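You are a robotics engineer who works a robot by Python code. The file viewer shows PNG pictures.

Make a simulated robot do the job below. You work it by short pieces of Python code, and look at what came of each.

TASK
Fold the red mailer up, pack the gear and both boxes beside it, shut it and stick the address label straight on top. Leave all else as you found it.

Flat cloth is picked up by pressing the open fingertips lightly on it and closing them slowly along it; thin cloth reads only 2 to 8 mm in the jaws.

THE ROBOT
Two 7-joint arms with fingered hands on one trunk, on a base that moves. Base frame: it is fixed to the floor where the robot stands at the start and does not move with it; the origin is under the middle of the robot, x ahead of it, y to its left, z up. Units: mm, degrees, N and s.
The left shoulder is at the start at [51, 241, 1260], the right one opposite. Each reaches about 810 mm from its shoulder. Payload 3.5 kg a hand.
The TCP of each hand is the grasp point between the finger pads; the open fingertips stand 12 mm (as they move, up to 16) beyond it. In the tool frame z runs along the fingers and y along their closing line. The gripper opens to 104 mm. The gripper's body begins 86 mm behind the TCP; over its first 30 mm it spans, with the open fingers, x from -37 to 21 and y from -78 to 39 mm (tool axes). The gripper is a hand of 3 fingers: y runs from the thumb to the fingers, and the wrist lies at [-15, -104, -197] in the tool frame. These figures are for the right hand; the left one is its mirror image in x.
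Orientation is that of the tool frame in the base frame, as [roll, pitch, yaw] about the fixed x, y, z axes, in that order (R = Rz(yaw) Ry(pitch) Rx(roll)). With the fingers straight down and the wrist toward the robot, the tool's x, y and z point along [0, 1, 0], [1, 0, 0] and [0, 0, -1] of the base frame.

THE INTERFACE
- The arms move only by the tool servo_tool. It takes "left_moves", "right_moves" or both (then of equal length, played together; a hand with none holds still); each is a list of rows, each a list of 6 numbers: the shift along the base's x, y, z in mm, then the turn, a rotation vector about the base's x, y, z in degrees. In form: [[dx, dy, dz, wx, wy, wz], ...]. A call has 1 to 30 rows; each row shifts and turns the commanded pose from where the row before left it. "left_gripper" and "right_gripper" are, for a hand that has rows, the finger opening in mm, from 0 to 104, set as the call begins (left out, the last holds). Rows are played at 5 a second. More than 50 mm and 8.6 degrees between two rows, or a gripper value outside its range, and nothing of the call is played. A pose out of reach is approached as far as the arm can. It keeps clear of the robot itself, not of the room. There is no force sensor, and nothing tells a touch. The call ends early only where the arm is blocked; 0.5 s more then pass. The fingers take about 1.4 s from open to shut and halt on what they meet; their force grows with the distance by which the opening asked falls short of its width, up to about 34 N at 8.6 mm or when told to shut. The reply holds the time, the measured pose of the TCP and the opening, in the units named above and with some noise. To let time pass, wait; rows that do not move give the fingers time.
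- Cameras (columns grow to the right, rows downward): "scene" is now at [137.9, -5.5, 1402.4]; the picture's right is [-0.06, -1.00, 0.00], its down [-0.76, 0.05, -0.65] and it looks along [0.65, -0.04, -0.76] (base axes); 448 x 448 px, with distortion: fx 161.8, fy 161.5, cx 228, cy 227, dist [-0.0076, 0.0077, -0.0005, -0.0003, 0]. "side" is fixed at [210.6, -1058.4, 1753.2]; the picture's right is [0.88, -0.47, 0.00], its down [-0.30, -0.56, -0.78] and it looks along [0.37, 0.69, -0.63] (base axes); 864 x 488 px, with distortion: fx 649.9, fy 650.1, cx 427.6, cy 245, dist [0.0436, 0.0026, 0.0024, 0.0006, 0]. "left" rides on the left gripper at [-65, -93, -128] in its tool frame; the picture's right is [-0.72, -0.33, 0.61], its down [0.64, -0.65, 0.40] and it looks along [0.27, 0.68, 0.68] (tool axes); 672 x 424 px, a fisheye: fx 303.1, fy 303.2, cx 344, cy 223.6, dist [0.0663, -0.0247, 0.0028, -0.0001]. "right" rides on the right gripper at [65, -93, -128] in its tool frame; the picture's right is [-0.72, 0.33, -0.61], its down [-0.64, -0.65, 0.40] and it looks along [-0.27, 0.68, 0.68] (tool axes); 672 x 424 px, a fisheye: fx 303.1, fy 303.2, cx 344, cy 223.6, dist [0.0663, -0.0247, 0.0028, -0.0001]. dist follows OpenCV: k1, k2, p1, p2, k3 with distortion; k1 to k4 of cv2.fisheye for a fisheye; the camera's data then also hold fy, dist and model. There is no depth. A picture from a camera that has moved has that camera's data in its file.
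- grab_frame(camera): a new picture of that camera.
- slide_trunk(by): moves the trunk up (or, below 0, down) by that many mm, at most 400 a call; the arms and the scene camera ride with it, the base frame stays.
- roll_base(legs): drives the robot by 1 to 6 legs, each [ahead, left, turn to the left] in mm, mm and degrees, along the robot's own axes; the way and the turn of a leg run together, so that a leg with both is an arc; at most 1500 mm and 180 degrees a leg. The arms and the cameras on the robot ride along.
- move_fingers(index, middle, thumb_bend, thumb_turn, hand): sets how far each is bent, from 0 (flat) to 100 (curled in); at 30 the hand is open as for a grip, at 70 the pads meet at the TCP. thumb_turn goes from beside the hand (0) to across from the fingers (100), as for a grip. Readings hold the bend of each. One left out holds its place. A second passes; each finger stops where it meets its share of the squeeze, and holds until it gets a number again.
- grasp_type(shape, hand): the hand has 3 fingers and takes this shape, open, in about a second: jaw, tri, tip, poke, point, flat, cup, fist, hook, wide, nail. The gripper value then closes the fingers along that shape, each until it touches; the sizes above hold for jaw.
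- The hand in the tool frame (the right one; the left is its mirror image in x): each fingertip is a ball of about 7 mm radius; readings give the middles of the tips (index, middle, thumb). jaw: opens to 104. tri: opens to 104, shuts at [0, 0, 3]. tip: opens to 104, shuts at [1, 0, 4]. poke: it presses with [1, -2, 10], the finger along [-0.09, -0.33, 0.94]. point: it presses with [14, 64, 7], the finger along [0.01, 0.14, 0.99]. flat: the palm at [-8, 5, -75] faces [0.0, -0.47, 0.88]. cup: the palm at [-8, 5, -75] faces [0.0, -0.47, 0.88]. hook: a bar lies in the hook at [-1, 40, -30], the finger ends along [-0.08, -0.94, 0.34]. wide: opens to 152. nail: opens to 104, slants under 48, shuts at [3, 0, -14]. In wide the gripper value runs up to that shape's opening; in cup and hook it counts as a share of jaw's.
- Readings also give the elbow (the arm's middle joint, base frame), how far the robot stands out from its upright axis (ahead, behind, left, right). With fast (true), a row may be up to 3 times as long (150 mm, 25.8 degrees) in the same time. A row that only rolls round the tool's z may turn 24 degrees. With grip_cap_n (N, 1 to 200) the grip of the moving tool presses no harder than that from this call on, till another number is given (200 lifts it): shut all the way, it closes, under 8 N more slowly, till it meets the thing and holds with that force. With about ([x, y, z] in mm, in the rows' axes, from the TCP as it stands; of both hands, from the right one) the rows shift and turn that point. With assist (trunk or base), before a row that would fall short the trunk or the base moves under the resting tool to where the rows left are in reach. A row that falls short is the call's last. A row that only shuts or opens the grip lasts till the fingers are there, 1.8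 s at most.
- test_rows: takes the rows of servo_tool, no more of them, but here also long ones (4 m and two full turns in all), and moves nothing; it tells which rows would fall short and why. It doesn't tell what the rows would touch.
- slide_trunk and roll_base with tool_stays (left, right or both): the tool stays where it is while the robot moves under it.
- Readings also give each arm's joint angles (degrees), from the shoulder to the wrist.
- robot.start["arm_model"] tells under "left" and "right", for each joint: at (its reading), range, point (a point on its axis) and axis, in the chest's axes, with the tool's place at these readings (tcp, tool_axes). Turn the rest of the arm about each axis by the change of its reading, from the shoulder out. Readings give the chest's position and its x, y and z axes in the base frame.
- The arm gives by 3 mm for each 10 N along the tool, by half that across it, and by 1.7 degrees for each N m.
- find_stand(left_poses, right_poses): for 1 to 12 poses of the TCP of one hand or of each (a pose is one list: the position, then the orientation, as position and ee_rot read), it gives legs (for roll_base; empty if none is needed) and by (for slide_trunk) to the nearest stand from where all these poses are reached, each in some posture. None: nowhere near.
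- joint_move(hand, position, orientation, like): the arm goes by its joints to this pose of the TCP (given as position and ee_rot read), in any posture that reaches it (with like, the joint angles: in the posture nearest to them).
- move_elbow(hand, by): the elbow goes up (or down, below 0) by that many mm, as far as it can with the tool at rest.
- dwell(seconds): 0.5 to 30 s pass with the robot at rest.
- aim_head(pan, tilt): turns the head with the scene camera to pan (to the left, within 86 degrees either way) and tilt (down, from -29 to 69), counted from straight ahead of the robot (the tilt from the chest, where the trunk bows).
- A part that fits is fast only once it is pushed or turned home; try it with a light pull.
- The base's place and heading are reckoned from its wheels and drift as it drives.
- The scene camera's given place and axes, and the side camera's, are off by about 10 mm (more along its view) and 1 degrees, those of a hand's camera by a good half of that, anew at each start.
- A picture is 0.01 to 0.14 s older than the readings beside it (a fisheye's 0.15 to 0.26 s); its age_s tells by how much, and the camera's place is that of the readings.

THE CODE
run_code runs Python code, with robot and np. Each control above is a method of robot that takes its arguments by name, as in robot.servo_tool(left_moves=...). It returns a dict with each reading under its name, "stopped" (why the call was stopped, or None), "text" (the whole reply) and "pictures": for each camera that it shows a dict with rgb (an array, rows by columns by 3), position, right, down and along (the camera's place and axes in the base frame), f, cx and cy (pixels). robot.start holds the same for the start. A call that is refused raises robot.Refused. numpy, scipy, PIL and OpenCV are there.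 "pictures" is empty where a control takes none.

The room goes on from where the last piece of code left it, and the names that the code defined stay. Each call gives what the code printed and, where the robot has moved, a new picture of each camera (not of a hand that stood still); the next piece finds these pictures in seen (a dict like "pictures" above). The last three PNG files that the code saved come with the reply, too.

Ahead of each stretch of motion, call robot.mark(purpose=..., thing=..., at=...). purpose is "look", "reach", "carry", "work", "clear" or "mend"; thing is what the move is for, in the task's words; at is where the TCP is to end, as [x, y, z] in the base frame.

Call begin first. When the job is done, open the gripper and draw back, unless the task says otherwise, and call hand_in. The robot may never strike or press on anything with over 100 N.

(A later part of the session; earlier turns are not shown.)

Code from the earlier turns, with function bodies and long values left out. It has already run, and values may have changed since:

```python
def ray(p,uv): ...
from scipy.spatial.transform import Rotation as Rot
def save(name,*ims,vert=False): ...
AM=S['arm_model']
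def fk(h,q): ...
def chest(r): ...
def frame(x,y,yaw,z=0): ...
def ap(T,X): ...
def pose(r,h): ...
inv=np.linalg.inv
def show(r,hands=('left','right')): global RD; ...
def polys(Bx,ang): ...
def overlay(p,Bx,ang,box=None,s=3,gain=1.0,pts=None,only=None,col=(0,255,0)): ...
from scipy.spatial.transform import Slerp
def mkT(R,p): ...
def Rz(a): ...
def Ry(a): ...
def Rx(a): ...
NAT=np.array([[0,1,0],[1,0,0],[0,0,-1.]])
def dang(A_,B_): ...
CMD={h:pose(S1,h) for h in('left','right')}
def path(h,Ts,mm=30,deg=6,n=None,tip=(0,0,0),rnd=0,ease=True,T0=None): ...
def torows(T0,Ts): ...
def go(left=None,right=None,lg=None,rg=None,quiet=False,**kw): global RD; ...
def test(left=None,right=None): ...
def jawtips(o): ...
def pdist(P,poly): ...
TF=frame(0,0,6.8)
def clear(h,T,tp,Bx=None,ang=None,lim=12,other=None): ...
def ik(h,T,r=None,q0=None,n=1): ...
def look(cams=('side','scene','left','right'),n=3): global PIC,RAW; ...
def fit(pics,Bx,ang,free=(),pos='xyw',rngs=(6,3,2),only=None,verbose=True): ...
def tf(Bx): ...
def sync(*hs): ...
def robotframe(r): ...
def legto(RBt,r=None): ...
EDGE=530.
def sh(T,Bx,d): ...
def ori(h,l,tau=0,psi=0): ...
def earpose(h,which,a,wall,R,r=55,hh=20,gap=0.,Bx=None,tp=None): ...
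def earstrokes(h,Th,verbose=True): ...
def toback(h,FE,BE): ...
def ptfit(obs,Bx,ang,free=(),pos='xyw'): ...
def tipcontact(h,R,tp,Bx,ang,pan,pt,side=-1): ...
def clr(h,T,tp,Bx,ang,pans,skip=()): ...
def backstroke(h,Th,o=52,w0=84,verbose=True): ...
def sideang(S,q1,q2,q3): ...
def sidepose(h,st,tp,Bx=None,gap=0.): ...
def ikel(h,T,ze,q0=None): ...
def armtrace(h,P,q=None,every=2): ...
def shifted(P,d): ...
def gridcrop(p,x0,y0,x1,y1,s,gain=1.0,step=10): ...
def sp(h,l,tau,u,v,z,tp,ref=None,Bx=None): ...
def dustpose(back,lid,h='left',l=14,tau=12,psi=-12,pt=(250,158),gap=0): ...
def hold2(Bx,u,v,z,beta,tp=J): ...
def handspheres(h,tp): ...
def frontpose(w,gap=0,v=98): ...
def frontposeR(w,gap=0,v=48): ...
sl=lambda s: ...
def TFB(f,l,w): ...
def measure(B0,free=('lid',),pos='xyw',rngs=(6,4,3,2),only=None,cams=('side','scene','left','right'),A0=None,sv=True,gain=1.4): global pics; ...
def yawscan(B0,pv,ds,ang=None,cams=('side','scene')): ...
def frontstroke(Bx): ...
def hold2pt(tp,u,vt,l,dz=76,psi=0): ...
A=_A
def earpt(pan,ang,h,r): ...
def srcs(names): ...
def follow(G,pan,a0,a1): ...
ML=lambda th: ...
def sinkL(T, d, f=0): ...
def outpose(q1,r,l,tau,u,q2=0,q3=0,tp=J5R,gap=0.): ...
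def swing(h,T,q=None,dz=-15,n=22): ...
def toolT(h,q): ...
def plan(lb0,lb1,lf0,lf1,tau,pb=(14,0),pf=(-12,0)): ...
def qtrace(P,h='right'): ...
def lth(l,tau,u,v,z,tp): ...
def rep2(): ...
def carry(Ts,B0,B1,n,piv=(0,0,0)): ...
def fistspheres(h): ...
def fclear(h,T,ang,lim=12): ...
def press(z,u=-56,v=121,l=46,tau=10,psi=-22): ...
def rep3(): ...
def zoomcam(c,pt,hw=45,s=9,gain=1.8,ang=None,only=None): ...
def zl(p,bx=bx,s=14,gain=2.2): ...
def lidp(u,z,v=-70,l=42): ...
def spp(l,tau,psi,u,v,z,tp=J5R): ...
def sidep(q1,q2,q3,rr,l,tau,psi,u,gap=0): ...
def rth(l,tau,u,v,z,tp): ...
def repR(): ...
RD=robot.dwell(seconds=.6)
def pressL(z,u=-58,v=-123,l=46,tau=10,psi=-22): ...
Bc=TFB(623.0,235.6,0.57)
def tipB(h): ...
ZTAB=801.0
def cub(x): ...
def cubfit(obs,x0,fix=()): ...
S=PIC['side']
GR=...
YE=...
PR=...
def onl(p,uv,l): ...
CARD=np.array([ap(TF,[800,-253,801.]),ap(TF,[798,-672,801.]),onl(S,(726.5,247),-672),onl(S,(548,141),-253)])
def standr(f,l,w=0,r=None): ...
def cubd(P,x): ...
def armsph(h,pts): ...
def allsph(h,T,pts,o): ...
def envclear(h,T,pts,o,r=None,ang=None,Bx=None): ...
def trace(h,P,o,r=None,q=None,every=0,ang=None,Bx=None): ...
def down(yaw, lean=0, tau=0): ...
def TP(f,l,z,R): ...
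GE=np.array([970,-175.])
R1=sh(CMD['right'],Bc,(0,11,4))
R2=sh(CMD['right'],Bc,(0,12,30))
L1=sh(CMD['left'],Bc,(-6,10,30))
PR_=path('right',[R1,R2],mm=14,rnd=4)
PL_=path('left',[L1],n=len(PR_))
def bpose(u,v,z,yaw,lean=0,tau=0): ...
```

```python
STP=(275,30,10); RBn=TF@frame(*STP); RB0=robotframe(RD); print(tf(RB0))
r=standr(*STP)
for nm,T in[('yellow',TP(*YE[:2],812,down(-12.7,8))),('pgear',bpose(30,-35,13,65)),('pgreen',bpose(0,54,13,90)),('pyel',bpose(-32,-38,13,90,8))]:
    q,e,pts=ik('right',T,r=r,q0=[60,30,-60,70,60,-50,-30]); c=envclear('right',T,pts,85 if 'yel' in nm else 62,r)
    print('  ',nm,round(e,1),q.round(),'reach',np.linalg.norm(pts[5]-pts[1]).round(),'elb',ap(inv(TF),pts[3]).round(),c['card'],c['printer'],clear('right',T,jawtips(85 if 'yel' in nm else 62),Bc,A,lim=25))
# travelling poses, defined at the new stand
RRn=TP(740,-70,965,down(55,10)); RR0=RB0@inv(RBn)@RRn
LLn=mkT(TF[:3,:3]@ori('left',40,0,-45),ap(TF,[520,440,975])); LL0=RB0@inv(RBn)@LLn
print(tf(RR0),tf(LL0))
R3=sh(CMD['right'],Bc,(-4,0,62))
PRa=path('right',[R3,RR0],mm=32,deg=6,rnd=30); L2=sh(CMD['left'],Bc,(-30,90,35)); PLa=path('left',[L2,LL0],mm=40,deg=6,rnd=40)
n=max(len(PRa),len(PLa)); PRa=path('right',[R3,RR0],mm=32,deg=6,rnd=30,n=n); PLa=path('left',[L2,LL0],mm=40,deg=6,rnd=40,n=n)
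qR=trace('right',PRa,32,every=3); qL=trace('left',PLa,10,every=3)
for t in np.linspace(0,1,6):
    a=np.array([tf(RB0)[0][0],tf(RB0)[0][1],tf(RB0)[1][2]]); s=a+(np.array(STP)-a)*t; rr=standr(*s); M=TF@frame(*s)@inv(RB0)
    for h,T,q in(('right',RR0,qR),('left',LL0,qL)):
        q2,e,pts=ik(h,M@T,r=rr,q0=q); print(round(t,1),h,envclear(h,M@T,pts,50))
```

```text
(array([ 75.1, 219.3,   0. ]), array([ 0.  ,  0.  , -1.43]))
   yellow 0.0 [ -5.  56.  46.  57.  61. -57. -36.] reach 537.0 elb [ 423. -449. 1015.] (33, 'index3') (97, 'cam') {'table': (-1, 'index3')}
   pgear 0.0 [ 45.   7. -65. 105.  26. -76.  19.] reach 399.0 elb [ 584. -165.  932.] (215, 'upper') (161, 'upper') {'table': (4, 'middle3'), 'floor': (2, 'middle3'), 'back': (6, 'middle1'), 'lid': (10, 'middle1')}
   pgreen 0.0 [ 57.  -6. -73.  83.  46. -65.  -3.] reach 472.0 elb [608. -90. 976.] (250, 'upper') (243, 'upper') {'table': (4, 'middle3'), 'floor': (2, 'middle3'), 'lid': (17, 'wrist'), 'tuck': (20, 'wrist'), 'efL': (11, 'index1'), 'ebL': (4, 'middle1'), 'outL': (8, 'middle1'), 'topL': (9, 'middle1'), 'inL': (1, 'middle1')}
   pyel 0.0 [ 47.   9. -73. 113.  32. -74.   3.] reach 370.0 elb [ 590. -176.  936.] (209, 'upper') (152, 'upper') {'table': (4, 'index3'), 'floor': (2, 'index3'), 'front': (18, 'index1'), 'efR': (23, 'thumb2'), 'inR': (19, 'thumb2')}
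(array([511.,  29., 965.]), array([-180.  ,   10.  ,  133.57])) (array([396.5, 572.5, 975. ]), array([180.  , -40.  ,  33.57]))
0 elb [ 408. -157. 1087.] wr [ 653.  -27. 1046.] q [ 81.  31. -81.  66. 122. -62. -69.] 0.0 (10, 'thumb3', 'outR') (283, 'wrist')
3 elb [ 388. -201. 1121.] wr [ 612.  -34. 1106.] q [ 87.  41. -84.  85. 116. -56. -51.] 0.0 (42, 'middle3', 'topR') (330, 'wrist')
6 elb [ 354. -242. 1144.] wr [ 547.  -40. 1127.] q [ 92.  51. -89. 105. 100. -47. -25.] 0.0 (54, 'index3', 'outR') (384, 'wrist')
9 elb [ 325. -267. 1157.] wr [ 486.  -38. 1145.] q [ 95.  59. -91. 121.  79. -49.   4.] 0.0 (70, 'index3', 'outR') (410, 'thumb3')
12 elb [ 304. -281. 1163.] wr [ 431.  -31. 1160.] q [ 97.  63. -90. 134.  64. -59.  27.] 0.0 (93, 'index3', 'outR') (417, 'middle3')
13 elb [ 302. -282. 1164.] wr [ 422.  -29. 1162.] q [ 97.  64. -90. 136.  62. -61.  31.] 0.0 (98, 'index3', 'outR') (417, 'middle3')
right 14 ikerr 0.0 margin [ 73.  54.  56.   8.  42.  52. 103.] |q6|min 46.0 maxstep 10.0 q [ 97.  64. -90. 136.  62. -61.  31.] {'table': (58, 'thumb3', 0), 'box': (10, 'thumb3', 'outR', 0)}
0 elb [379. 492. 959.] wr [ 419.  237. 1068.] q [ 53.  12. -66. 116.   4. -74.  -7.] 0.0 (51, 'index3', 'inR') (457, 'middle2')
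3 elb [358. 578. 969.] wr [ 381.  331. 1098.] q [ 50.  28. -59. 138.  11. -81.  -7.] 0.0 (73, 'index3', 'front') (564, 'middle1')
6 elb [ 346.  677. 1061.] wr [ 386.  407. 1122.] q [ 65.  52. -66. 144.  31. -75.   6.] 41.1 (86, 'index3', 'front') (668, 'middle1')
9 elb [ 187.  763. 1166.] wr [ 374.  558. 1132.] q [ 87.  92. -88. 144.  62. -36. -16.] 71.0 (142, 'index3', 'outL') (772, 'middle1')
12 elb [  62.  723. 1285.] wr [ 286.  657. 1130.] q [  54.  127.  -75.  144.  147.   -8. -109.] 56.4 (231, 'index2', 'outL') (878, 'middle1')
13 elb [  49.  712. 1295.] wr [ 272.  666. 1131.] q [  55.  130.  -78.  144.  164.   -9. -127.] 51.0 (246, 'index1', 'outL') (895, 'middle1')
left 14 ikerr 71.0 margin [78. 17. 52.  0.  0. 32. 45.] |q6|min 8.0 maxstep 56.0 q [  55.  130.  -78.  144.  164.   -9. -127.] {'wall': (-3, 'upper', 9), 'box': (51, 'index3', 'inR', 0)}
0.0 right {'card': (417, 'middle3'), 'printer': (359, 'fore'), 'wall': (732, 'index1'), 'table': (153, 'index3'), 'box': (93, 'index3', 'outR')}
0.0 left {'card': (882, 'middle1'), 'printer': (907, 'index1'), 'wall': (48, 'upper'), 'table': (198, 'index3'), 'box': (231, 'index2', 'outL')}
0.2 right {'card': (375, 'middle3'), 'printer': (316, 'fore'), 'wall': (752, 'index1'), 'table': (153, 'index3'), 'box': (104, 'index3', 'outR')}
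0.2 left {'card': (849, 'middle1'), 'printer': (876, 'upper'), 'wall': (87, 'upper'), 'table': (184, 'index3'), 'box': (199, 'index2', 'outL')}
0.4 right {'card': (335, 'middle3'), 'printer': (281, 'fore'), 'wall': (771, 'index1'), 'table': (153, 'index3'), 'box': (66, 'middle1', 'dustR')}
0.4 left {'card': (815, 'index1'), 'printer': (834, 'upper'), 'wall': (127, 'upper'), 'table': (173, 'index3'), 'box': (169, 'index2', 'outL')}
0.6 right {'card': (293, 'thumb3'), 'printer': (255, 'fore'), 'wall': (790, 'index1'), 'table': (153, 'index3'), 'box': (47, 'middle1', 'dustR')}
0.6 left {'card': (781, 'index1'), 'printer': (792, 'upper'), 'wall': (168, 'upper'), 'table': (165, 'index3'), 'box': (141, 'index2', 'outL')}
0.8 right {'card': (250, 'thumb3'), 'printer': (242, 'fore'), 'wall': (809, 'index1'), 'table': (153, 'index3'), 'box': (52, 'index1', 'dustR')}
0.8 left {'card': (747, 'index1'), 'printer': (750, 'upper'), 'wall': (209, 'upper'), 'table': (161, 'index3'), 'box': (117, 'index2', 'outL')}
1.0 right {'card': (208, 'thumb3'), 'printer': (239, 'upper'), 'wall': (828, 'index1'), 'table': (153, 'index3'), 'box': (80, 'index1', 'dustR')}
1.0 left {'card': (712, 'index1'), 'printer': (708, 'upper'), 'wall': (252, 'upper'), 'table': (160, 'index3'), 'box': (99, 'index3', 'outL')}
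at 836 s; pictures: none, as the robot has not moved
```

```python
RRn=TP(810,-110,930,down(48,4)); RR0=RB0@inv(RBn)@RRn
LLn=mkT(TF[:3,:3]@ori('left',22,0,-8),ap(TF,[610,455,935])); LL0=RB0@inv(RBn)@LLn
print(tf(RR0),tf(LL0))
R3=sh(CMD['right'],Bc,(-2,0,52)); R4=sh(R3,Bc,(-10,-50,12))
L2=mkT(TF[:3,:3]@ori('left',32,0,-15),ap(TF,[545,330,950]))
PRa=path('right',[R3,R4,RR0],mm=30,deg=6,rnd=25); PLa=path('left',[L2,LL0],mm=42,deg=6,rnd=60)
n=max(len(PRa),len(PLa)); PRa=path('right',[R3,R4,RR0],mm=30,deg=6,rnd=25,n=n); PLa=path('left',[L2,LL0],mm=42,deg=6,rnd=60,n=n)
qR=trace('right',PRa,32,every=3); qL=trace('left',PLa,10,every=3)
for t in np.linspace(0,1,5):
    a=np.array([tf(RB0)[0][0],tf(RB0)[0][1],tf(RB0)[1][2]]); s=a+(np.array(STP)-a)*t; rr=standr(*s); M=TF@frame(*s)@inv(RB0)
    for h,T,q in(('right',RR0,qR),('left',LL0,qL)):
        q2,e,pts=ik(h,M@T,r=rr,q0=q); print(round(t,1),h,envclear(h,M@T,pts,50))
test(left=PLa,right=PRa)
```

```text
(array([571.7, -24. , 930. ]), array([-180.  ,    4.  ,  126.57])) (array([487.7, 569.4, 935. ]), array([180.  , -22.  ,  -3.43]))
0 elb [ 408. -157. 1089.] wr [ 653.  -27. 1050.] q [ 81.  31. -81.  67. 122. -62. -69.] 0.0 (10, 'thumb3', 'outR') (285, 'wrist')
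3 elb [ 380. -210. 1115.] wr [ 628.  -80. 1099.] q [ 85.  43. -81.  78. 122. -63. -62.] 0.0 (47, 'middle3', 'outR') (291, 'wrist')
6 elb [ 342. -252. 1133.] wr [ 572.  -94. 1111.] q [ 88.  54. -86.  96. 109. -50. -37.] 0.0 (68, 'index3', 'topR') (333, 'wrist')
9 elb [ 311. -276. 1147.] wr [ 522.  -94. 1122.] q [ 91.  62. -90. 109.  87. -46.  -6.] 0.0 (83, 'middle1', 'dustR') (342, 'middle3')
12 elb [ 293. -286. 1151.] wr [ 489.  -87. 1128.] q [ 92.  66. -90. 118.  69. -51.  19.] 0.0 (104, 'middle1', 'dustR') (327, 'middle3')
right 13 ikerr 0.0 margin [ 78.  54.  57.  26.  41.  49. 103.] |q6|min 46.0 maxstep 11.0 q [ 92.  66. -90. 118.  69. -51.  19.] {'table': (61, 'thumb3', 0), 'box': (10, 'thumb3', 'outR', 0)}
0 elb [381. 493. 961.] wr [ 426.  238. 1068.] q [ 53.  12. -65. 115.   6. -74.  -8.] 0.0 (47, 'index3', 'inR') (455, 'middle2')
3 elb [365. 588. 983.] wr [ 427.  344. 1105.] q [ 53.  30. -55. 130.  28. -78. -11.] 0.0 (55, 'index3', 'front') (556, 'middle1')
6 elb [ 307.  690. 1033.] wr [ 429.  457. 1126.] q [ 48.  54. -42. 136.  54. -69. -20.] 0.0 (57, 'index3', 'front') (659, 'middle1')
9 elb [ 216.  757. 1133.] wr [ 431.  579. 1126.] q [ 37.  83. -34. 130.  92. -47. -54.] 0.0 (115, 'middle2', 'outL') (765, 'middle1')
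12 elb [ 178.  762. 1198.] wr [ 434.  677. 1124.] q [ 38.  98. -43. 118. 128. -48. -96.] 0.0 (193, 'middle2', 'outL') (854, 'middle1')
left 13 ikerr 0.0 margin [102.  35.  82.   8.  36.  37.  76.] |q6|min 43.0 maxstep 18.0 q [ 38.  98. -43. 118. 128. -48. -96.] {'wall': (-3, 'upper', 11), 'box': (47, 'index3', 'inR', 0)}
0.0 right {'card': (326, 'middle3'), 'printer': (324, 'thumb2'), 'wall': (773, 'upper'), 'table': (118, 'index3'), 'box': (98, 'middle1', 'dustR')}
0.0 left {'card': (842, 'middle2'), 'printer': (890, 'middle1'), 'wall': (-2, 'upper'), 'table': (129, 'thumb3'), 'box': (177, 'middle2', 'outL')}
0.2 right {'card': (276, 'middle3'), 'printer': (281, 'fore'), 'wall': (812, 'index1'), 'table': (118, 'index3'), 'box': (72, 'index1', 'dustR')}
0.2 left {'card': (805, 'middle2'), 'printer': (860, 'middle1'), 'wall': (40, 'upper'), 'table': (122, 'index3'), 'box': (147, 'middle2', 'outL')}
0.5 right {'card': (229, 'middle3'), 'printer': (246, 'fore'), 'wall': (832, 'index1'), 'table': (118, 'index3'), 'box': (76, 'index1', 'dustR')}
0.5 left {'card': (768, 'middle1'), 'printer': (813, 'upper'), 'wall': (85, 'upper'), 'table': (122, 'index3'), 'box': (122, 'index2', 'topL')}
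0.8 right {'card': (180, 'thumb3'), 'printer': (226, 'fore'), 'wall': (852, 'index1'), 'table': (118, 'index3'), 'box': (110, 'index1', 'dustR')}
0.8 left {'card': (730, 'middle1'), 'printer': (760, 'upper'), 'wall': (130, 'upper'), 'table': (122, 'index3'), 'box': (97, 'index2', 'topL')}
1.0 right {'card': (132, 'thumb3'), 'printer': (223, 'fore'), 'wall': (872, 'index1'), 'table': (118, 'index3'), 'box': (157, 'index1', 'dustR')}
1.0 left {'card': (693, 'middle1'), 'printer': (708, 'upper'), 'wall': (177, 'upper'), 'table': (122, 'index3'), 'box': (72, 'middle3', 'dustL')}
left every row is in reach
left fingertips at the last pose, as now bent (base frame): [[389.0, 627.0, 988.0], [404.0, 630.0, 993.0], [393.0, 604.0, 947.0]]
right every row is in reach
right fingertips at the last pose, as now bent (base frame): [[584.0, 62.0, 924.0], [596.0, 49.0, 925.0], [554.0, 25.0, 925.0]]
at 836 s; pictures: scene, side
```

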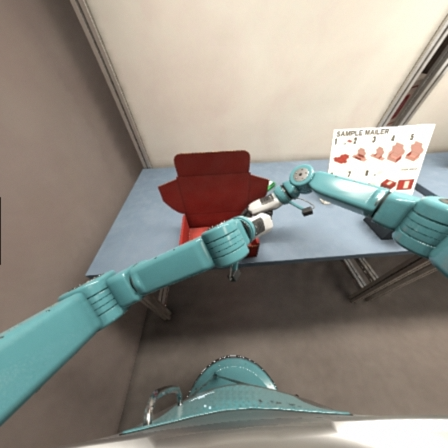

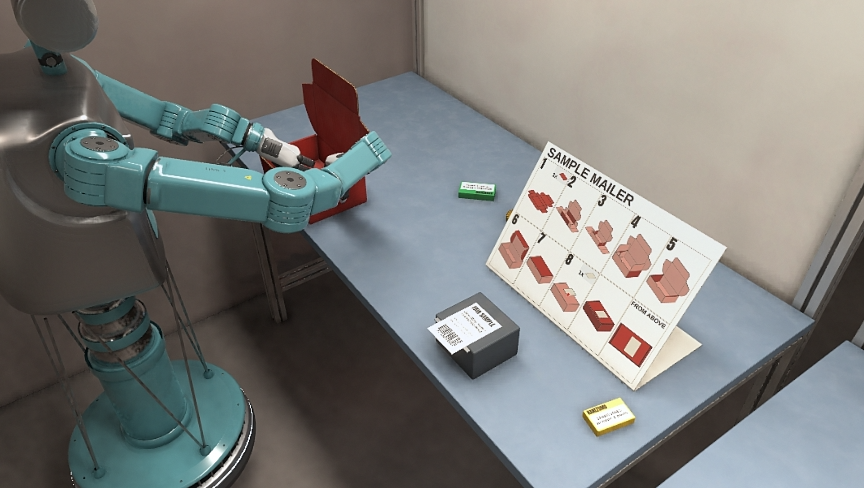

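```python
def fkT(h,q,r=None):
    c,Rch=chest(r or RD); p,R,pts=fk(h,np.array(q,float)); return mkT(Rch@R,c+Rch@p),c+pts@Rch.T
rn=standr(*STP); Tg=bpose(0,50,13,90); qg,_,ptsg=ik('right',Tg,r=rn,q0=[57,-6,-73,83,46,-65,-3]); PG,rG,_=allsph('right',Tg,ptsg,62)
PG=np.vstack([PG,PG+[0,0,100]])[::3]; rG=np.r_[rG,rG][::3]
def lscore(q,v=False):
    T0,p0=fkT('left',q); T1,p1=fkT('left',q,rn); c0=envclear('left',T0,p0,10); c1=envclear('left',T1,p1,10)
    P,r_,_=allsph('left',T1,p1,10); d=(np.linalg.norm(P[::3,None]-PG[None],axis=2)-r_[::3,None]-rG[None]).min()
    if v: print(np.round(q),tf(T0)[0],'end',tf(T1)[0],'elb0',ap(inv(TF),p0[3]).round(),'wr1',ap(inv(TF),p1[5]).round(),'wall',c0['wall'],c1['table'],c1['box'],'right',round(d))
    return min(c0['wall'][0],c1['table'][0]+20,c1['box'][0]+20,d)
for q in([20,25,-10,115,10,-40,-10],[25,25,-10,115,10,-60,-10],[15,20,0,115,10,-60,-10],[10,25,-10,115,10,-50,-10],[10,20,5,110,10,-45,-10],[5,22,0,115,5,-45,-10],[20,30,-5,115,5,-60,-10]): lscore(q,True)
```

```text
[ 20  25 -10 115  10 -40 -10] [696.3 462.6 943. ] end [835.6 391.6 943. ] elb0 [246. 582. 904.] wr1 [ 624.  383. 1016.] wall (178, 'upper') (110, 'fore') (-28, 'flange', 'dustL') right 2
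[ 25  25 -10 115  10 -60 -10] [687.2 490.5 923.2] end [821.2 417.2 923.2] elb0 [269. 582. 912.] wr1 [ 636.  385. 1045.] wall (178, 'upper') (107, 'thumb3') (-28, 'flange', 'dustL') right 2
[ 15  20   0 115  10 -60 -10] [649.7 530.9 861.6] end [776.4 449.4 861.6] elb0 [223. 563. 890.] wr1 [ 608.  410. 1003.] wall (197, 'upper') (46, 'thumb3') (-19, 'palm', 'dustL') right -8
[ 10  25 -10 115  10 -50 -10] [630.1 478.  822.8] end [767.7 393.6 822.8] elb0 [199. 583. 894.] wr1 [593. 377. 962.] wall (177, 'upper') (7, 'thumb3') (-19, 'palm', 'dustL') right -26
[ 10  20   5 110  10 -45 -10] [655.8 572.7 843.2] end [774.1 491.6 843.2] elb0 [199. 566. 887.] wr1 [593. 440. 964.] wall (194, 'upper') (26, 'thumb3') (7, 'cam', 'outL') right 29
[  5  22   0 115   5 -45 -10] [629.4 546.4 830.5] end [753.5 460.6 830.5] elb0 [175. 574. 888.] wr1 [574. 411. 954.] wall (186, 'upper') (14, 'thumb3') (-20, 'cam', 'outL') right 8
[ 20  30  -5 115   5 -60 -10] [671.7 574.  911. ] end [789.5 496.  911. ] elb0 [245. 608. 917.] wr1 [ 617.  422. 1034.] wall (152, 'upper') (96, 'thumb3') (-5, 'palm', 'dustL') right 23
at 836 s; pictures: none, as the robot has not moved
```

```python
from scipy.optimize import minimize
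q0=np.array(RD['left_joint angles']); T00=pose(RD,'left'); lo,hi=np.array(AM['left']['range']).T
def lsc(q):
    T0,p0=fkT('left',q); out=[]
    P0,r0,_=allsph('left',T0,p0,10); out.append(812-(ap(inv(TF),P0)[:,1]+r0).max())
    for t in(0.5,1):
        a=np.array([75,219,-1.4]); s=a+(np.array(STP)-a)*t; P=ap(TF@frame(*s)@inv(RB0),P0); qq=ap(inv(TF),P)
        out.append((np.hypot(np.maximum(EDGE-qq[:,0],0),np.maximum(qq[:,2]-ZTAB,0))-r0).min()+10)
        for n in('dustL','lid','tuck','outL','front'): out.append((pdist(P[::2],PLY[n])-r0[::2]).min()+10)
    out.append((np.linalg.norm(P[::3,None]-PG[None],axis=2)-r0[::3,None]-rG[None]).min())
    return np.array(out),T0
PLY=polys(Bc,A)
def cost(q):
    s,T=lsc(q); return (np.maximum(75-s,0)**2).sum()*0.05+np.linalg.norm(T[:3,3]-T00[:3,3])*0.1+dang(T,T00)*0.15+0.002*((q-q0)**2).sum()+0.5*max(q[3]-130,0)**2+0.5*max(q[1]-50,0)**2+0.5*max(q[5]+35,0)**2
for s0 in([20,30,10,120,5,-60,-10],[-10,25,-10,125,5,-70,-10],[35,35,-20,128,20,-80,-10]):
    s=minimize(cost,np.array(s0,float),method='Nelder-Mead',options=dict(maxfev=900,xatol=.5,fatol=.05,initial_simplex=np.vstack([s0,np.array(s0)+8*np.eye(7)]))); print(round(s.fun,1)); lscore(s.x,True)
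```

```text
40.9
[ 87.  23. -52.  88.  52. -66. -32.] [ 754.2  279.7 1136.8] end [ 928.6  223.8 1136.8] elb0 [ 449.  552. 1128.] wr1 [ 757.  274. 1271.] wall (208, 'upper') (275, 'upper') (64, 'cam', 'tuck') right 73
61.3
[  70.   35.  -38.  119.    8. -110.  -32.] [ 658.9  533.5 1136.3] end [ 784.9  453.7 1136.3] elb0 [ 403.  614. 1065.] wr1 [ 650.  311. 1244.] wall (146, 'upper') (212, 'upper') (64, 'cam', 'tuck') right 74
45.6
[ 74.  33. -35. 114.  51. -77. -43.] [ 682.6  345.5 1154.9] end [ 845.4  274.2 1154.9] elb0 [ 413.  605. 1077.] wr1 [ 660.  321. 1272.] wall (155, 'upper') (224, 'upper') (64, 'cam', 'tuck') right 74
at 836 s; pictures: none, as the robot has not moved
```

```python
def cost(q):
    s,T=lsc(q); return (np.maximum(70-s,0)**2).sum()*0.05+np.linalg.norm(T[:3,3]-T00[:3,3])*0.1+dang(T,T00)*0.15+0.002*((q-q0)**2).sum()+0.5*max(q[3]-132,0)**2+0.5*max(q[1]-45,0)**2+0.5*max(q[5]+35,0)**2+0.05*max(T[2,3]-960,0)**2
QS=[]
for s0 in([10,20,25,125,5,-60,-10],[-10,25,10,130,5,-50,-10],[-30,20,0,120,5,-60,-10]):
    s=minimize(cost,np.array(s0,float),method='Nelder-Mead',options=dict(maxfev=900,xatol=.5,fatol=.05,initial_simplex=np.vstack([s0,np.array(s0)+8*np.eye(7)]))); print(round(s.fun,1),lsc(s.x)[0].round()); lscore(s.x,True); QS.append(s.x)
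```

```text
63.5 [174. 159.  70. 113. 116. 150. 172. 147.  80.  85.  69. 101. 102.  94.]
[ 53.  23.  -0.  89.  42. -99. -30.] [682.1 519.2 960.7] end [810.5 444.4 960.7] elb0 [377. 576. 988.] wr1 [ 716.  490. 1158.] wall (174, 'wrist') (137, 'upper') (58, 'cam', 'tuck') right 94
71.6 [143.  72. 113. 179. 188. 173. 182.  72.  68. 114. 115. 125. 126.  99.]
[ 31.  32.   0.  99.  26. -77. -40.] [667.9 629.9 877.4] end [774.6 550.  877.4] elb0 [289. 617. 942.] wr1 [ 657.  498. 1060.] wall (143, 'upper') (62, 'index3') (57, 'cam', 'dustL') right 99
41.6 [293. 144. 307. 308. 341. 147. 144.  67. 237. 233. 272.  86.  70.  68.]
[  33.    5. -105.  133.  -29.  -87.    5.] [284.6 100.6 864.4] end [503.9 -44.7 864.4] elb0 [280. 457. 890.] wr1 [ 359.   57. 1001.] wall (293, 'upper') (57, 'index3') (59, 'upper', 'front') right 68
at 836 s; pictures: none, as the robot has not moved
```

```python
for q in([28,32,4,108,20,-72,-30],[28,32,8,112,22,-72,-30],[26,34,6,112,25,-70,-30]): lscore(np.array(q,float),True); print(lsc(np.array(q,float))[0].round())
qp=np.array([28,32,8,112,22,-72,-30.]); LL0=fkT('left',qp)[0]
Ts=[fkT('left',q0+(qp-q0)*t+np.array([6,0,0,0,0,0,0])*np.sin(np.pi*t))[0] for t in(.25,.5,.75)]+[LL0]
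print([tf(T)[0] for T in Ts])
PLa=path('left',Ts,mm=45,deg=7,rnd=30); n=len(PLa); PRa=path('right',[R3,R4,RR0],mm=30,deg=6,rnd=25,n=n)
qL=trace('left',PLa,10,every=3); qR=trace('right',PRa,32)
```

```text
[ 28.  32.   4. 108.  20. -72. -30.] [673.8 640.8 931.1] end [778.3 561.9 931.1] elb0 [277. 620. 937.] wr1 [ 631.  490. 1083.] wall (140, 'upper') (118, 'index3') (57, 'cam', 'dustL') right 95
[140. 128. 123. 189. 195. 179. 187. 128.  68. 117. 120. 132. 133.  95.]
[ 28.  32.   8. 112.  22. -72. -30.] [671.9 644.3 968.2] end [775.7 565.  968.2] elb0 [276. 622. 938.] wr1 [ 614.  494. 1106.] wall (138, 'upper') (141, 'fore') (66, 'cam', 'dustL') right 106
[138. 164. 132. 194. 198. 198. 204. 151.  77. 124. 129. 140. 140. 106.]
[ 26.  34.   6. 112.  25. -70. -30.] [669.1 632.3 952.5] end [775.3 552.6 952.5] elb0 [267. 630. 940.] wr1 [ 614.  491. 1095.] wall (130, 'upper') (139, 'thumb3') (63, 'palm', 'dustL') right 98
[130. 149. 118. 183. 187. 188. 193. 149.  74. 123. 130. 145. 146.  98.]
[array([665.5, 236.3, 972.1]), array([709.9, 363. , 994.5]), array([711.6, 503.4, 986. ]), array([671.9, 644.3, 968.2])]
0 elb [383. 486. 963.] wr [ 438.  232. 1067.] q [ 54.  11. -64. 112.   4. -73.  -7.] 0.0 (51, 'index3', 'topR') (446, 'middle1')
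3 elb [390. 539. 984.] wr [ 495.  308. 1102.] q [ 56.  20. -53. 112.  11. -71.  -5.] 0.0 (16, 'middle3', 'lid') (508, 'index1')
6 elb [371. 601. 999.] wr [ 526.  402. 1119.] q [ 55.  32. -43. 112.  17. -69.  -3.] 0.0 (-10, 'middle1', 'tuck') (610, 'index1')
9 elb [ 326.  664. 1014.] wr [ 528.  500. 1116.] q [ 48.  46. -33. 112.  22. -64.  -1.] 0.0 (37, 'index1', 'dustL') (723, 'index1')
12 elb [ 263.  720. 1047.] wr [ 504.  591. 1108.] q [ 37.  62. -24. 113.  27. -58.   5.] 0.0 (146, 'index1', 'dustL') (840, 'index1')
13 elb [ 252.  727. 1055.] wr [ 500.  607. 1106.] q [ 34.  65. -23. 112.  28. -56.   6.] 0.0 (166, 'index1', 'dustL') (860, 'index1')
left 14 ikerr 0.0 margin [100.  34.  83.  31. 136.  42. 165.] |q6|min 56.0 maxstep 5.0 q [ 34.  65. -23. 112.  28. -56.   6.] {'wall': (33, 'upper', 13), 'box': (-10, 'middle1', 'tuck', 6)}
right 14 ikerr 0.0 margin [ 78.  54.  57.  26.  41.  49. 103.] |q6|min 46.0 maxstep 10.0 q [ 92.  66. -90. 118.  69. -51.  19.] {'table': (60, 'thumb3', 0), 'box': (10, 'thumb3', 'outR', 0)}
at 836 s; pictures: none, as the robot has not moved
```

```python
for q5 in(0,-25,-50):
    qp=np.array([26,32,8,114,q5,-55,-20.]); lscore(qp,True); LL0=fkT('left',qp)[0]
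    sl=Slerp([0,1],Rot.from_matrix([CMD['left'][:3,:3],LL0[:3,:3]]))
    Ts=[mkT(sl(t).as_matrix(),ap(TF,p)) for t,p in((.3,(595,300,960)),(.65,(625,480,965)))]+[LL0]
    PLa=path('left',Ts,mm=45,deg=7,rnd=50); qL=trace('left',PLa,10); T,p=fkT('left',qL); print('   elb',ap(inv(TF),p[3]).round(),lsc(qL)[0].round())
```

```text
[ 26.  32.   8. 114.   0. -55. -20.] [ 688.   692.5 1042.2] end [ 781.9  615.4 1042.2] elb0 [268. 622. 934.] wr1 [ 608.  487. 1101.] wall (106, 'thumb3') (143, 'fore') (64, 'cam', 'dustL') right 131
left 14 ikerr 0.0 margin [ 99.  35.  81.   9. 152.  37. 144.] |q6|min 57.0 maxstep 6.0 q [ 35.  68. -27. 114.  -4. -57.  28.] {'wall': (26, 'upper', 13), 'box': (52, 'index3', 'inR', 0)}
   elb [ 248.  734. 1068.] [ 26. 204. 151. 206. 210. 215. 228. 204.  75. 133. 132. 175. 215. 131.]
[ 26.  32.   8. 114. -25. -55. -20.] [ 654.1  755.8 1092.5] end [ 736.1  670.7 1092.5] elb0 [268. 622. 934.] wr1 [ 608.  487. 1101.] wall (43, 'thumb3') (143, 'fore') (104, 'wrist', 'dustL') right 133
left 16 ikerr 0.0 margin [105.  34.  81.  12. 135.  30. 147.] |q6|min 72.0 maxstep 6.0 q [ 42.  72. -37. 114. -19. -72.  25.] {'wall': (20, 'upper', 15), 'box': (51, 'index3', 'topR', 0)}
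   elb [ 249.  740. 1088.] [ 20. 210. 183. 217. 213. 247. 249. 210. 115. 140. 132. 210. 224. 136.]
[ 26.  32.   8. 114. -50. -55. -20.] [ 603.   788.  1156.1] end [ 679.7  692.1 1156.1] elb0 [268. 622. 934.] wr1 [ 608.  488. 1101.] wall (12, 'thumb3') (143, 'fore') (104, 'wrist', 'dustL') right 133
left 18 ikerr 0.0 margin [111.  34.  79.  17. 121.  19. 155.] |q6|min 76.0 maxstep 6.0 q [ 50.  74. -47. 114. -33. -88.  17.] {'wall': (12, 'thumb3', 17), 'box': (50, 'index3', 'inR', 0)}
   elb [ 251.  744. 1105.] [ 12. 228. 183. 217. 213. 247. 250. 228. 115. 140. 132. 213. 224. 137.]
at 836 s; pictures: none, as the robot has not moved
```

```python
def jtrace(h,qa,qb,o,r=None,n=16):
    worst={}
    for i,t in enumerate(np.linspace(0,1,n)):
        T,p=fkT(h,qa+(qb-qa)*t,r); c=envclear(h,T,p,o)
        for k,v in c.items():
            if k not in worst or v[0]<worst[k][0]: worst[k]=v+(i,)
    print({k:v for k,v in worst.items() if v[0]<150})
for q in([15,32,10,130,20,-80,-30],[18,34,8,130,20,-85,-30],[18,30,14,130,15,-85,-25],[15,28,16,132,10,-80,-20]):
    q=np.array(q,float); lscore(q,True); print(lsc(q)[0].round()); jtrace('left',q0,q,10)
```

```text
[ 15.  32.  10. 130.  20. -80. -30.] [595.3 611.1 951.5] end [707.2 517.2 951.5] elb0 [221. 624. 920.] wr1 [ 554.  444. 1097.] wall (136, 'upper') (138, 'index3') (23, 'palm', 'dustL') right 80
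[136. 148. 103. 162. 169. 169. 170. 148.  35.  99. 105. 127. 131.  80.]
{'wall': (136, 'upper', 15), 'table': (114, 'index3', 0), 'box': (35, 'middle2', 'dustL', 8)}
[ 18.  34.   8. 130.  20. -85. -30.] [592.7 613.6 958.9] end [704.2 519.1 958.9] elb0 [234. 632. 928.] wr1 [ 560.  441. 1111.] wall (128, 'upper') (145, 'index3') (25, 'palm', 'dustL') right 84
[128. 155. 104. 163. 168. 177. 179. 155.  37.  99. 104. 138. 142.  84.]
{'wall': (128, 'upper', 15), 'table': (114, 'index3', 0), 'box': (35, 'middle2', 'dustL', 8)}
[ 18.  30.  14. 130.  15. -85. -25.] [590.  644.8 972.8] end [695.3 549.2 972.8] elb0 [234. 616. 919.] wr1 [ 551.  455. 1116.] wall (144, 'upper') (158, 'fore') (65, 'palm', 'dustL') right 92
[144. 170. 138. 197. 200. 187. 189. 168.  76. 132. 136. 149. 149.  92.]
{'wall': (144, 'upper', 15), 'table': (114, 'index3', 0), 'box': (25, 'middle2', 'dustL', 8)}
[ 15.  28.  16. 132.  10. -80. -20.] [587.7 654.7 980.7] end [691.1 558.4 980.7] elb0 [221. 608. 910.] wr1 [ 540.  453. 1107.] wall (142, 'middle3') (161, 'fore') (78, 'palm', 'dustL') right 89
[142. 176. 152. 208. 212. 182. 184. 171.  90. 142. 145. 144. 148.  89.]
{'wall': (142, 'middle3', 15), 'table': (114, 'index3', 0), 'box': (24, 'middle2', 'dustL', 8)}
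at 836 s; pictures: none, as the robot has not moved
```

```python
qp=np.array([16,29,15,131,12,-82,-22.]); LL0=fkT('left',qp)[0]
sl=Slerp([0,1],Rot.from_matrix([CMD['left'][:3,:3],LL0[:3,:3]]))
LM=mkT(sl(.5).as_matrix(),ap(TF,(590,385,960)))
PLa=path('left',[LM],n=11); PRa=path('right',[R3,R4,RR0],mm=30,deg=6,rnd=25,n=11)
qL=trace('left',PLa,10,every=5); jtrace('left',qL,qp,10); qR=trace('right',PRa,32)
print(np.abs(np.array(torows(CMD['right'],PRa))).max(0).round(1),np.abs(np.array(torows(CMD['left'],PLa))).max(0).round(1))
```

```text
0 elb [378. 484. 957.] wr [ 424.  228. 1062.] q [ 52.  10. -66. 114.   2. -74.  -6.] 0.0 (43, 'index3', 'topR') (448, 'middle2')
5 elb [352. 560. 954.] wr [ 411.  315. 1076.] q [ 47.  25. -57. 129.   0. -82.  -0.] 0.0 (69, 'thumb3', 'front') (550, 'index1')
10 elb [319. 629. 971.] wr [ 408.  392. 1090.] q [ 42.  38. -47. 137.   3. -85.   6.] 0.0 (73, 'index3', 'topL') (649, 'index1')
left 11 ikerr 0.0 margin [108.  33.  81.   7. 161.  30. 166.] |q6|min 74.0 maxstep 4.0 q [ 42.  38. -47. 137.   3. -85.   6.] {'box': (43, 'index3', 'topR', 0)}
{'wall': (131, 'upper', 0), 'table': (147, 'thumb3', 0), 'box': (69, 'middle2', 'dustL', 4)}
right 11 ikerr 0.0 margin [ 78.  54.  58.  26.  41.  50. 104.] |q6|min 46.0 maxstep 13.0 q [ 92.  66. -89. 118.  69. -52.  19.] {'table': (65, 'thumb3', 0), 'box': (10, 'thumb3', 'outR', 0)}
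[ 5.2 33.7 31.3  1.7  0.4  6.9] [ 2.5 24.6  3.3  0.5  0.   2.8]
at 836 s; pictures: none, as the robot has not moved
```

```python
robot.mark(purpose='clear',thing='red mailer',at=[float(x) for x in RR0[:3,3]])
r=go(left=PLa,right=PRa,rg=66)
print(ap(inv(TF),np.array([RD['left_elbow'],RD['right_elbow']])).round())
jtrace('left',np.array(RD['left_joint angles']),qp,10)
```

```text
t 838.6 stopped None base [48.6, 226.5, 5.5] chest [109.6, 235.9, 1171.9]
  left [540.2, 451.9, 960.7] [164.8, -41.9, 61.4] open 0.3 fist bend [100.0, 100.0, 86.0, 85.0] q [42.5, 39.0, -47.0, 137.0, 4.1, -84.8, 6.3] elb [242.7, 668.0, 973.9]
  right [571.4, 41.0, 929.9] [-179.9, 4.0, 133.2] open 66.0 jaw bend [45.0, 45.0, 45.0, 99.0] q [94.3, 65.7, -92.9, 117.6, 69.8, -50.2, 19.2] elb [325.3, -248.3, 1154.1]
  err left [-0.1 -0.3  0.7] [-0.4  0.4 -0.4]
  err right [ 0.9 -2.8 -0.1] [-0.1  0.1 -0.2]
[[ 320.  635.  974.]
 [ 294. -285. 1154.]]
{'wall': (129, 'upper', 0), 'table': (146, 'thumb3', 0), 'box': (68, 'middle2', 'dustL', 5)}
at 839 s; pictures: scene, right, left, side
```

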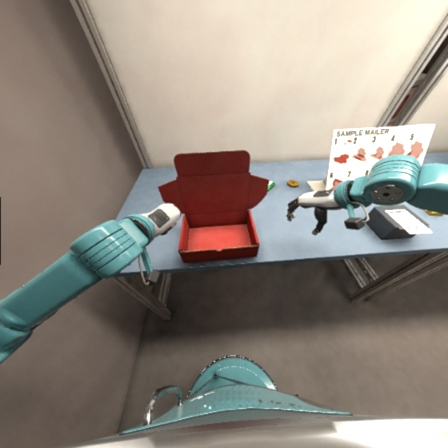

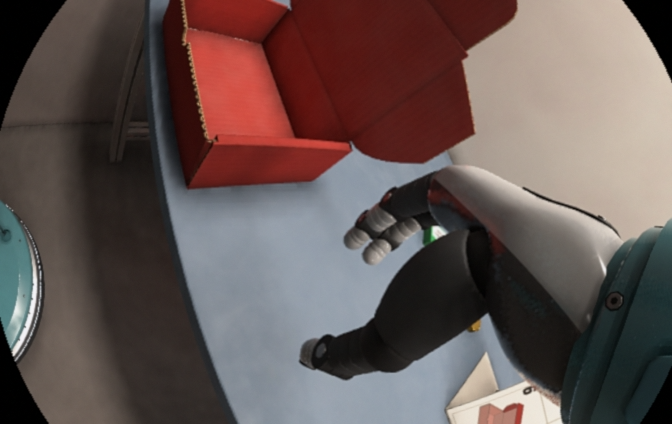

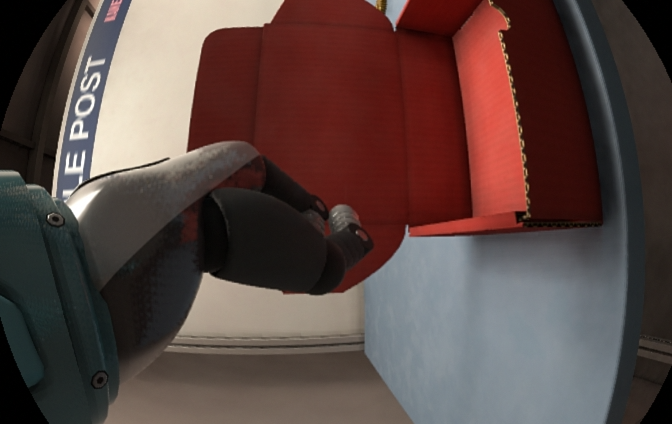

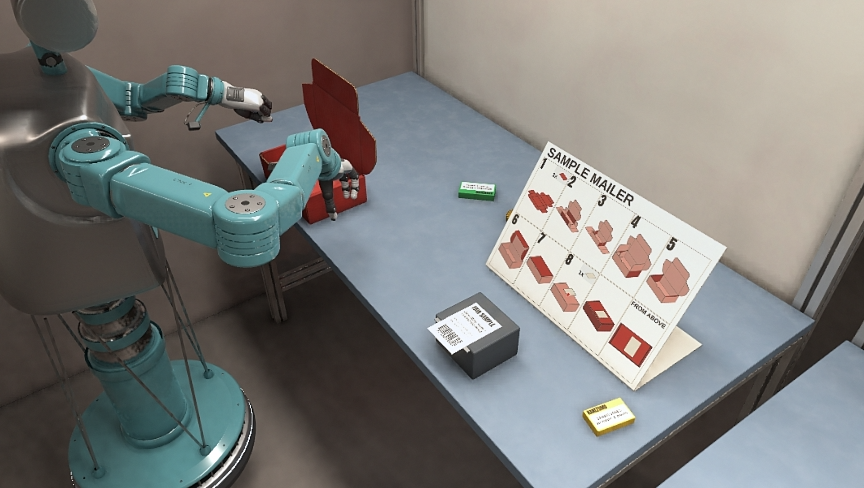

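```python
Bc,A=measure(Bc,free=('lid','back','front'),pos='xyw'); Bi=inv(Bc)
Bs,_=fit([PIC['side']],Bc,A,free=(),pos='xyw',rngs=(4,3,2)); print('side only',tf(Bs))
save('b.png',overlay(PIC['right'],Bc,A,box=(150,0,530,200),s=2.5),overlay(PIC['left'],Bc,A,box=(180,0,620,300),s=2))
PIC3=dict(PIC); Bc3=Bc.copy()
def euler(T): return [float(x) for x in Rot.from_matrix(T[:3,:3]).as_euler('xyz',degrees=True)]
robot.mark(purpose='clear',thing='red mailer',at=[float(x) for x in LL0[:3,3]])
r=robot.joint_move(hand='left',position=[float(x) for x in LL0[:3,3]],orientation=euler(LL0),like=[float(x) for x in qp]); show(r); sync('left')
print(legto(RBn))
```

```text
fit {'x': np.float64(-0.4), 'y': np.float64(-2.5), 'w': np.float64(-0.1), 'lid': np.float64(6.3), 'back': np.float64(-5.1), 'front': np.float64(5.7)} sd [0.1 0.1 0.1 0.8 0.6 1.3] n [372, 448, 170, 100] med 0.57 {'back': np.float64(81.9), 'lid': np.float64(6.8), 'ebL': 90, 'ebR': 90, 'front': np.float64(92.2), 'efL': 90, 'efR': 90, 'outL': 90, 'topL': 86, 'inL': 94, 'outR': 90, 'topR': 86, 'inR': 94}
(array([622.6, 233.1, 803.2]), array([0.  , 0.  , 0.43]))
fit {'x': np.float64(0.9), 'y': np.float64(0.3), 'w': np.float64(-0.0)} sd [0.4 0.6 0.2] n [371] med 0.67 {'back': np.float64(81.9), 'lid': np.float64(6.8), 'ebL': 90, 'ebR': 90, 'front': np.float64(92.2), 'efL': 90, 'efR': 90, 'outL': 90, 'topL': 86, 'inL': 94, 'outR': 90, 'topR': 86, 'inR': 94}
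side only (array([623.5, 233.4, 803.2]), array([0. , 0. , 0.4]))
t 840.7 stopped None base [48.6, 226.5, 5.5] chest [109.4, 236.0, 1172.3]
  left [506.8, 716.5, 974.2] [163.0, -37.4, 91.4] open 0.3 fist bend [100.0, 100.0, 86.0, 85.0] q [12.2, 42.5, 9.7, 130.8, 15.4, -78.1, -7.8] elb [130.2, 689.2, 952.4]
  right [571.5, 41.1, 928.8] [-179.8, 4.0, 133.3] open 66.0 jaw bend [45.0, 45.0, 45.0, 99.0] q [95.7, 65.7, -94.7, 117.7, 69.8, -49.5, 19.5] elb [324.1, -251.4, 1160.2]
sync left [-33.5 264.3  14.2] 28.92
[185.5480219682922, -203.89161564211815, 11.434904862810752]
at 841 s; pictures: scene, left, side, a.png, b.png
```

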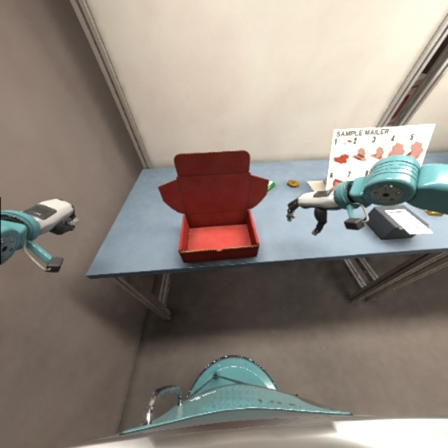

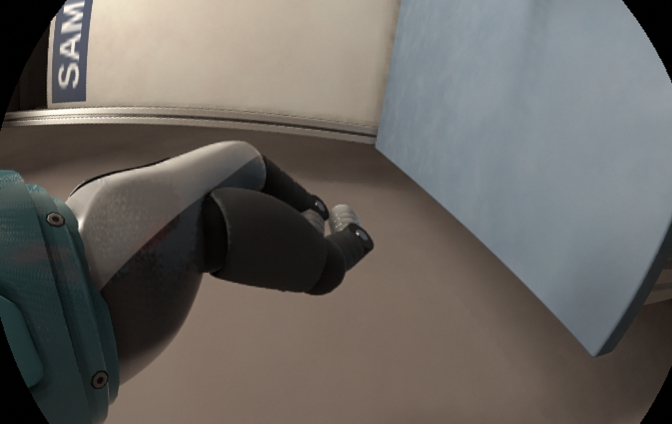

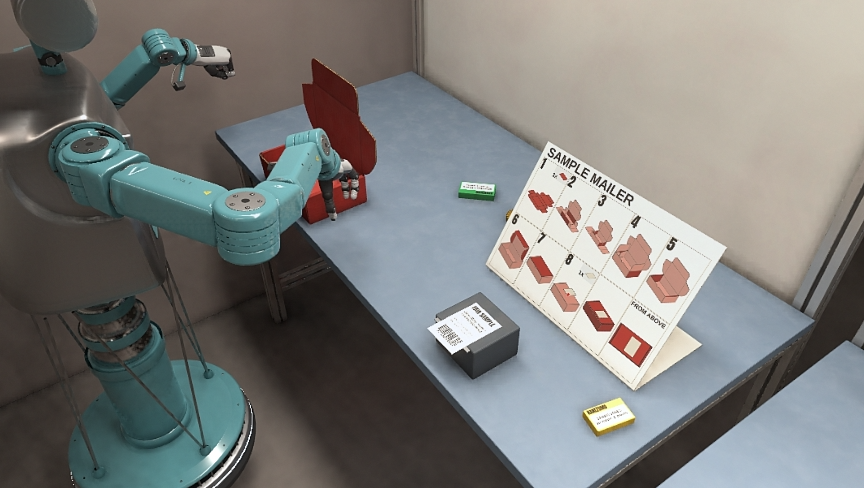

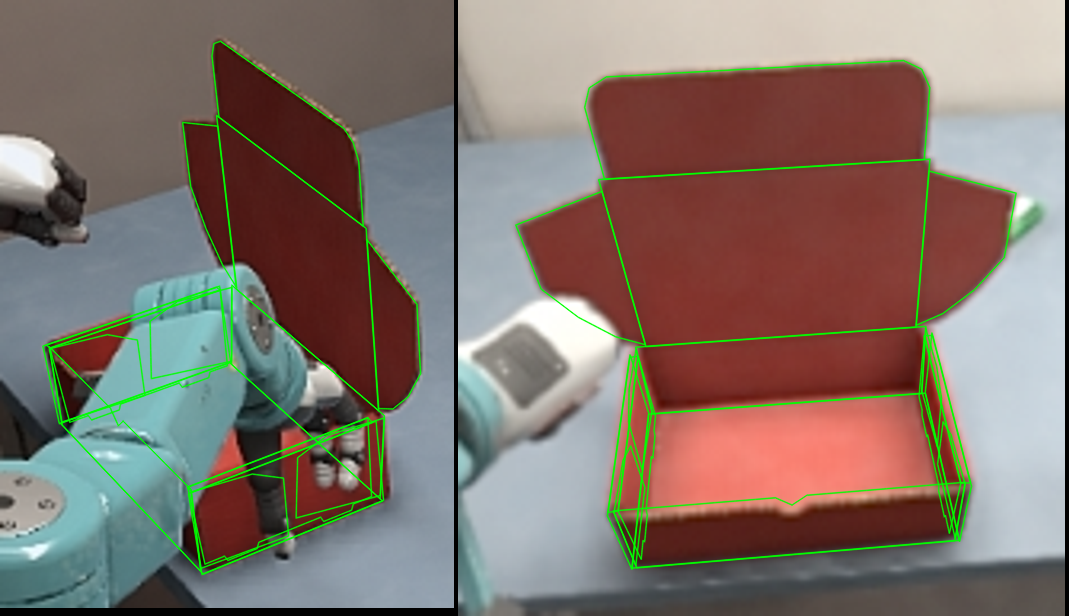

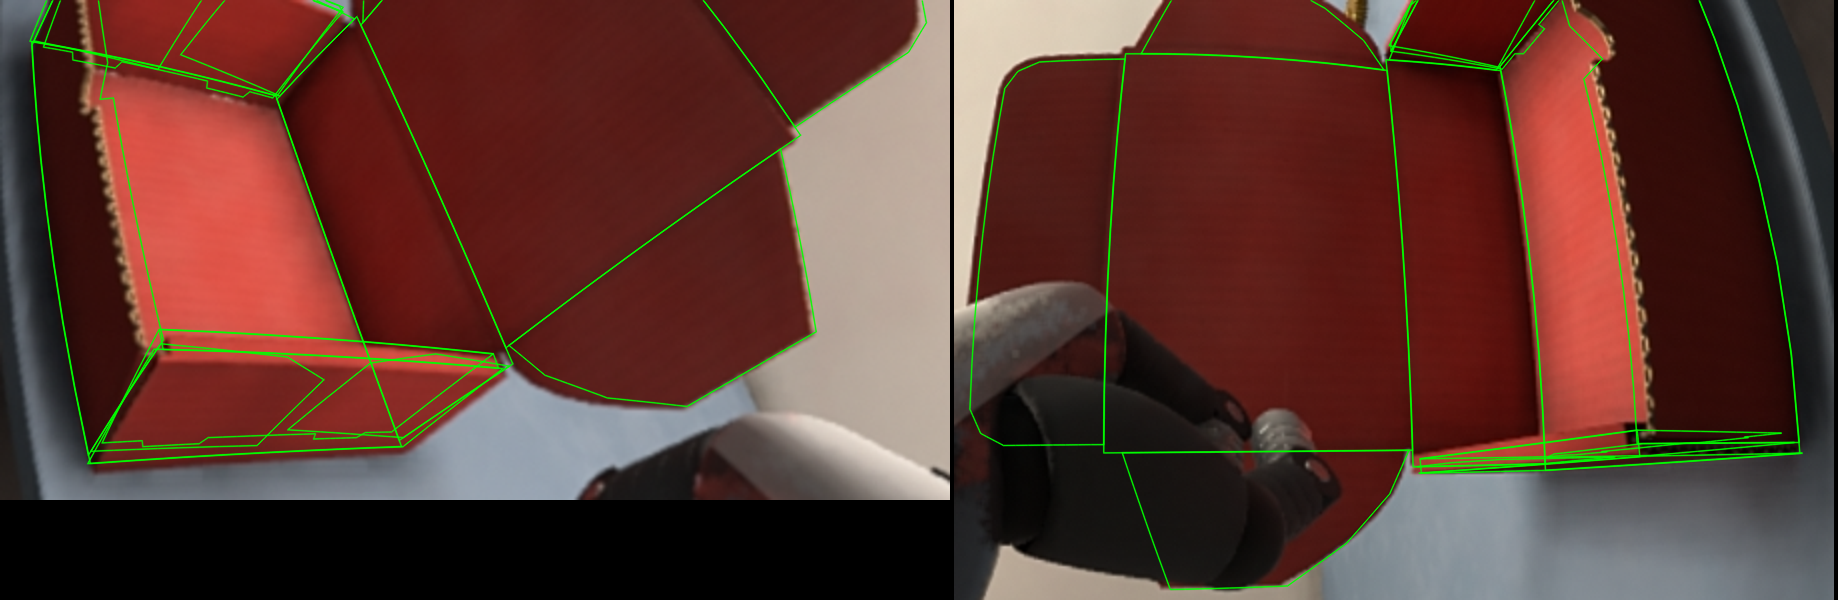

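```python
A.update(front=86.5,back=86,lid=1.5)
Bc,A=fit([PIC3[c] for c in PIC3],Bc,A,free=('lid',),pos='xyw',rngs=(4,3,2)); Bi=inv(Bc); print(tf(Bc)); Bc3=Bc.copy()
RB0=robotframe(RD)
ok=True
for t in np.linspace(0,1,6):
    a=np.array([tf(RB0)[0][0],tf(RB0)[0][1],tf(RB0)[1][2]]); s=a+(np.array(STP)-a)*t; rr=standr(*s)
    for h in('right','left'):
        T,p=fkT(h,RD[h+'_joint angles'],rr); c=envclear(h,T,p,66 if h=='right' else 10); m=min(v[0] for v in c.values()); print(round(t,1),h,min(c.items(),key=lambda kv:kv[1][0])); ok&=m>45
if ok:
    robot.mark(purpose='reach',thing='green box',at=[float(x) for x in RRn[:3,3]])
    r=robot.roll_base(legs=[legto(RBn)]); show(r); sync('left','right'); print(tf(robotframe(RD)))
```

```text
fit {'x': np.float64(0.1), 'y': np.float64(-0.1), 'w': np.float64(0.0), 'lid': np.float64(-0.3)} sd [0.1 0.1 0.1 0.2] n [378, 446, 168, 105] med 0.77 {'back': 86, 'lid': np.float64(1.2), 'ebL': 90, 'ebR': 90, 'front': 86.5, 'efL': 90, 'efR': 90, 'outL': 90, 'topL': 86, 'inL': 94, 'outR': 90, 'topR': 86, 'inR': 94}
(array([622.7, 233. , 803.2]), array([0.  , 0.  , 0.43]))
0.0 right ('box', (94, 'middle1', 'dustR'))
0.0 left ('wall', (92, 'upper'))
0.2 right ('box', (72, 'middle1', 'dustR'))
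0.2 left ('wall', (125, 'upper'))
0.4 right ('box', (66, 'index1', 'dustR'))
0.4 left ('box', (151, 'index1', 'dustL'))
0.6 right ('box', (87, 'index1', 'dustR'))
0.6 left ('box', (124, 'index1', 'dustL'))
0.8 right ('table', (116, 'index3'))
0.8 left ('box', (99, 'palm', 'dustL'))
1.0 right ('table', (116, 'index3'))
1.0 left ('box', (75, 'palm', 'dustL'))
t 842.9 stopped None base [280.8, 64.6, 17.5] chest [332.5, 80.2, 1172.5]
  left [622.3, 633.3, 974.4] [162.9, -37.2, 104.0] open 0.3 fist bend [100.0, 100.0, 86.0, 85.0] q [12.4, 42.3, 9.4, 130.8, 14.9, -78.5, -7.5] elb [259.1, 525.2, 953.3]
  right [825.8, -12.1, 928.4] [-179.8, 3.9, 145.4] open 66.0 jaw bend [45.0, 45.0, 45.0, 99.0] q [95.7, 65.6, -94.7, 117.6, 69.8, -49.5, 19.6] elb [646.0, -351.0, 1161.5]
sync left [115.5 -83.2   0.2] 12.54
sync right [255.3 -55.9  -1.6] 12.02
(array([286.5,  30.9,   0. ]), array([ 0.  ,  0.  , 10.66]))
at 843 s; pictures: scene, right, left, side
```

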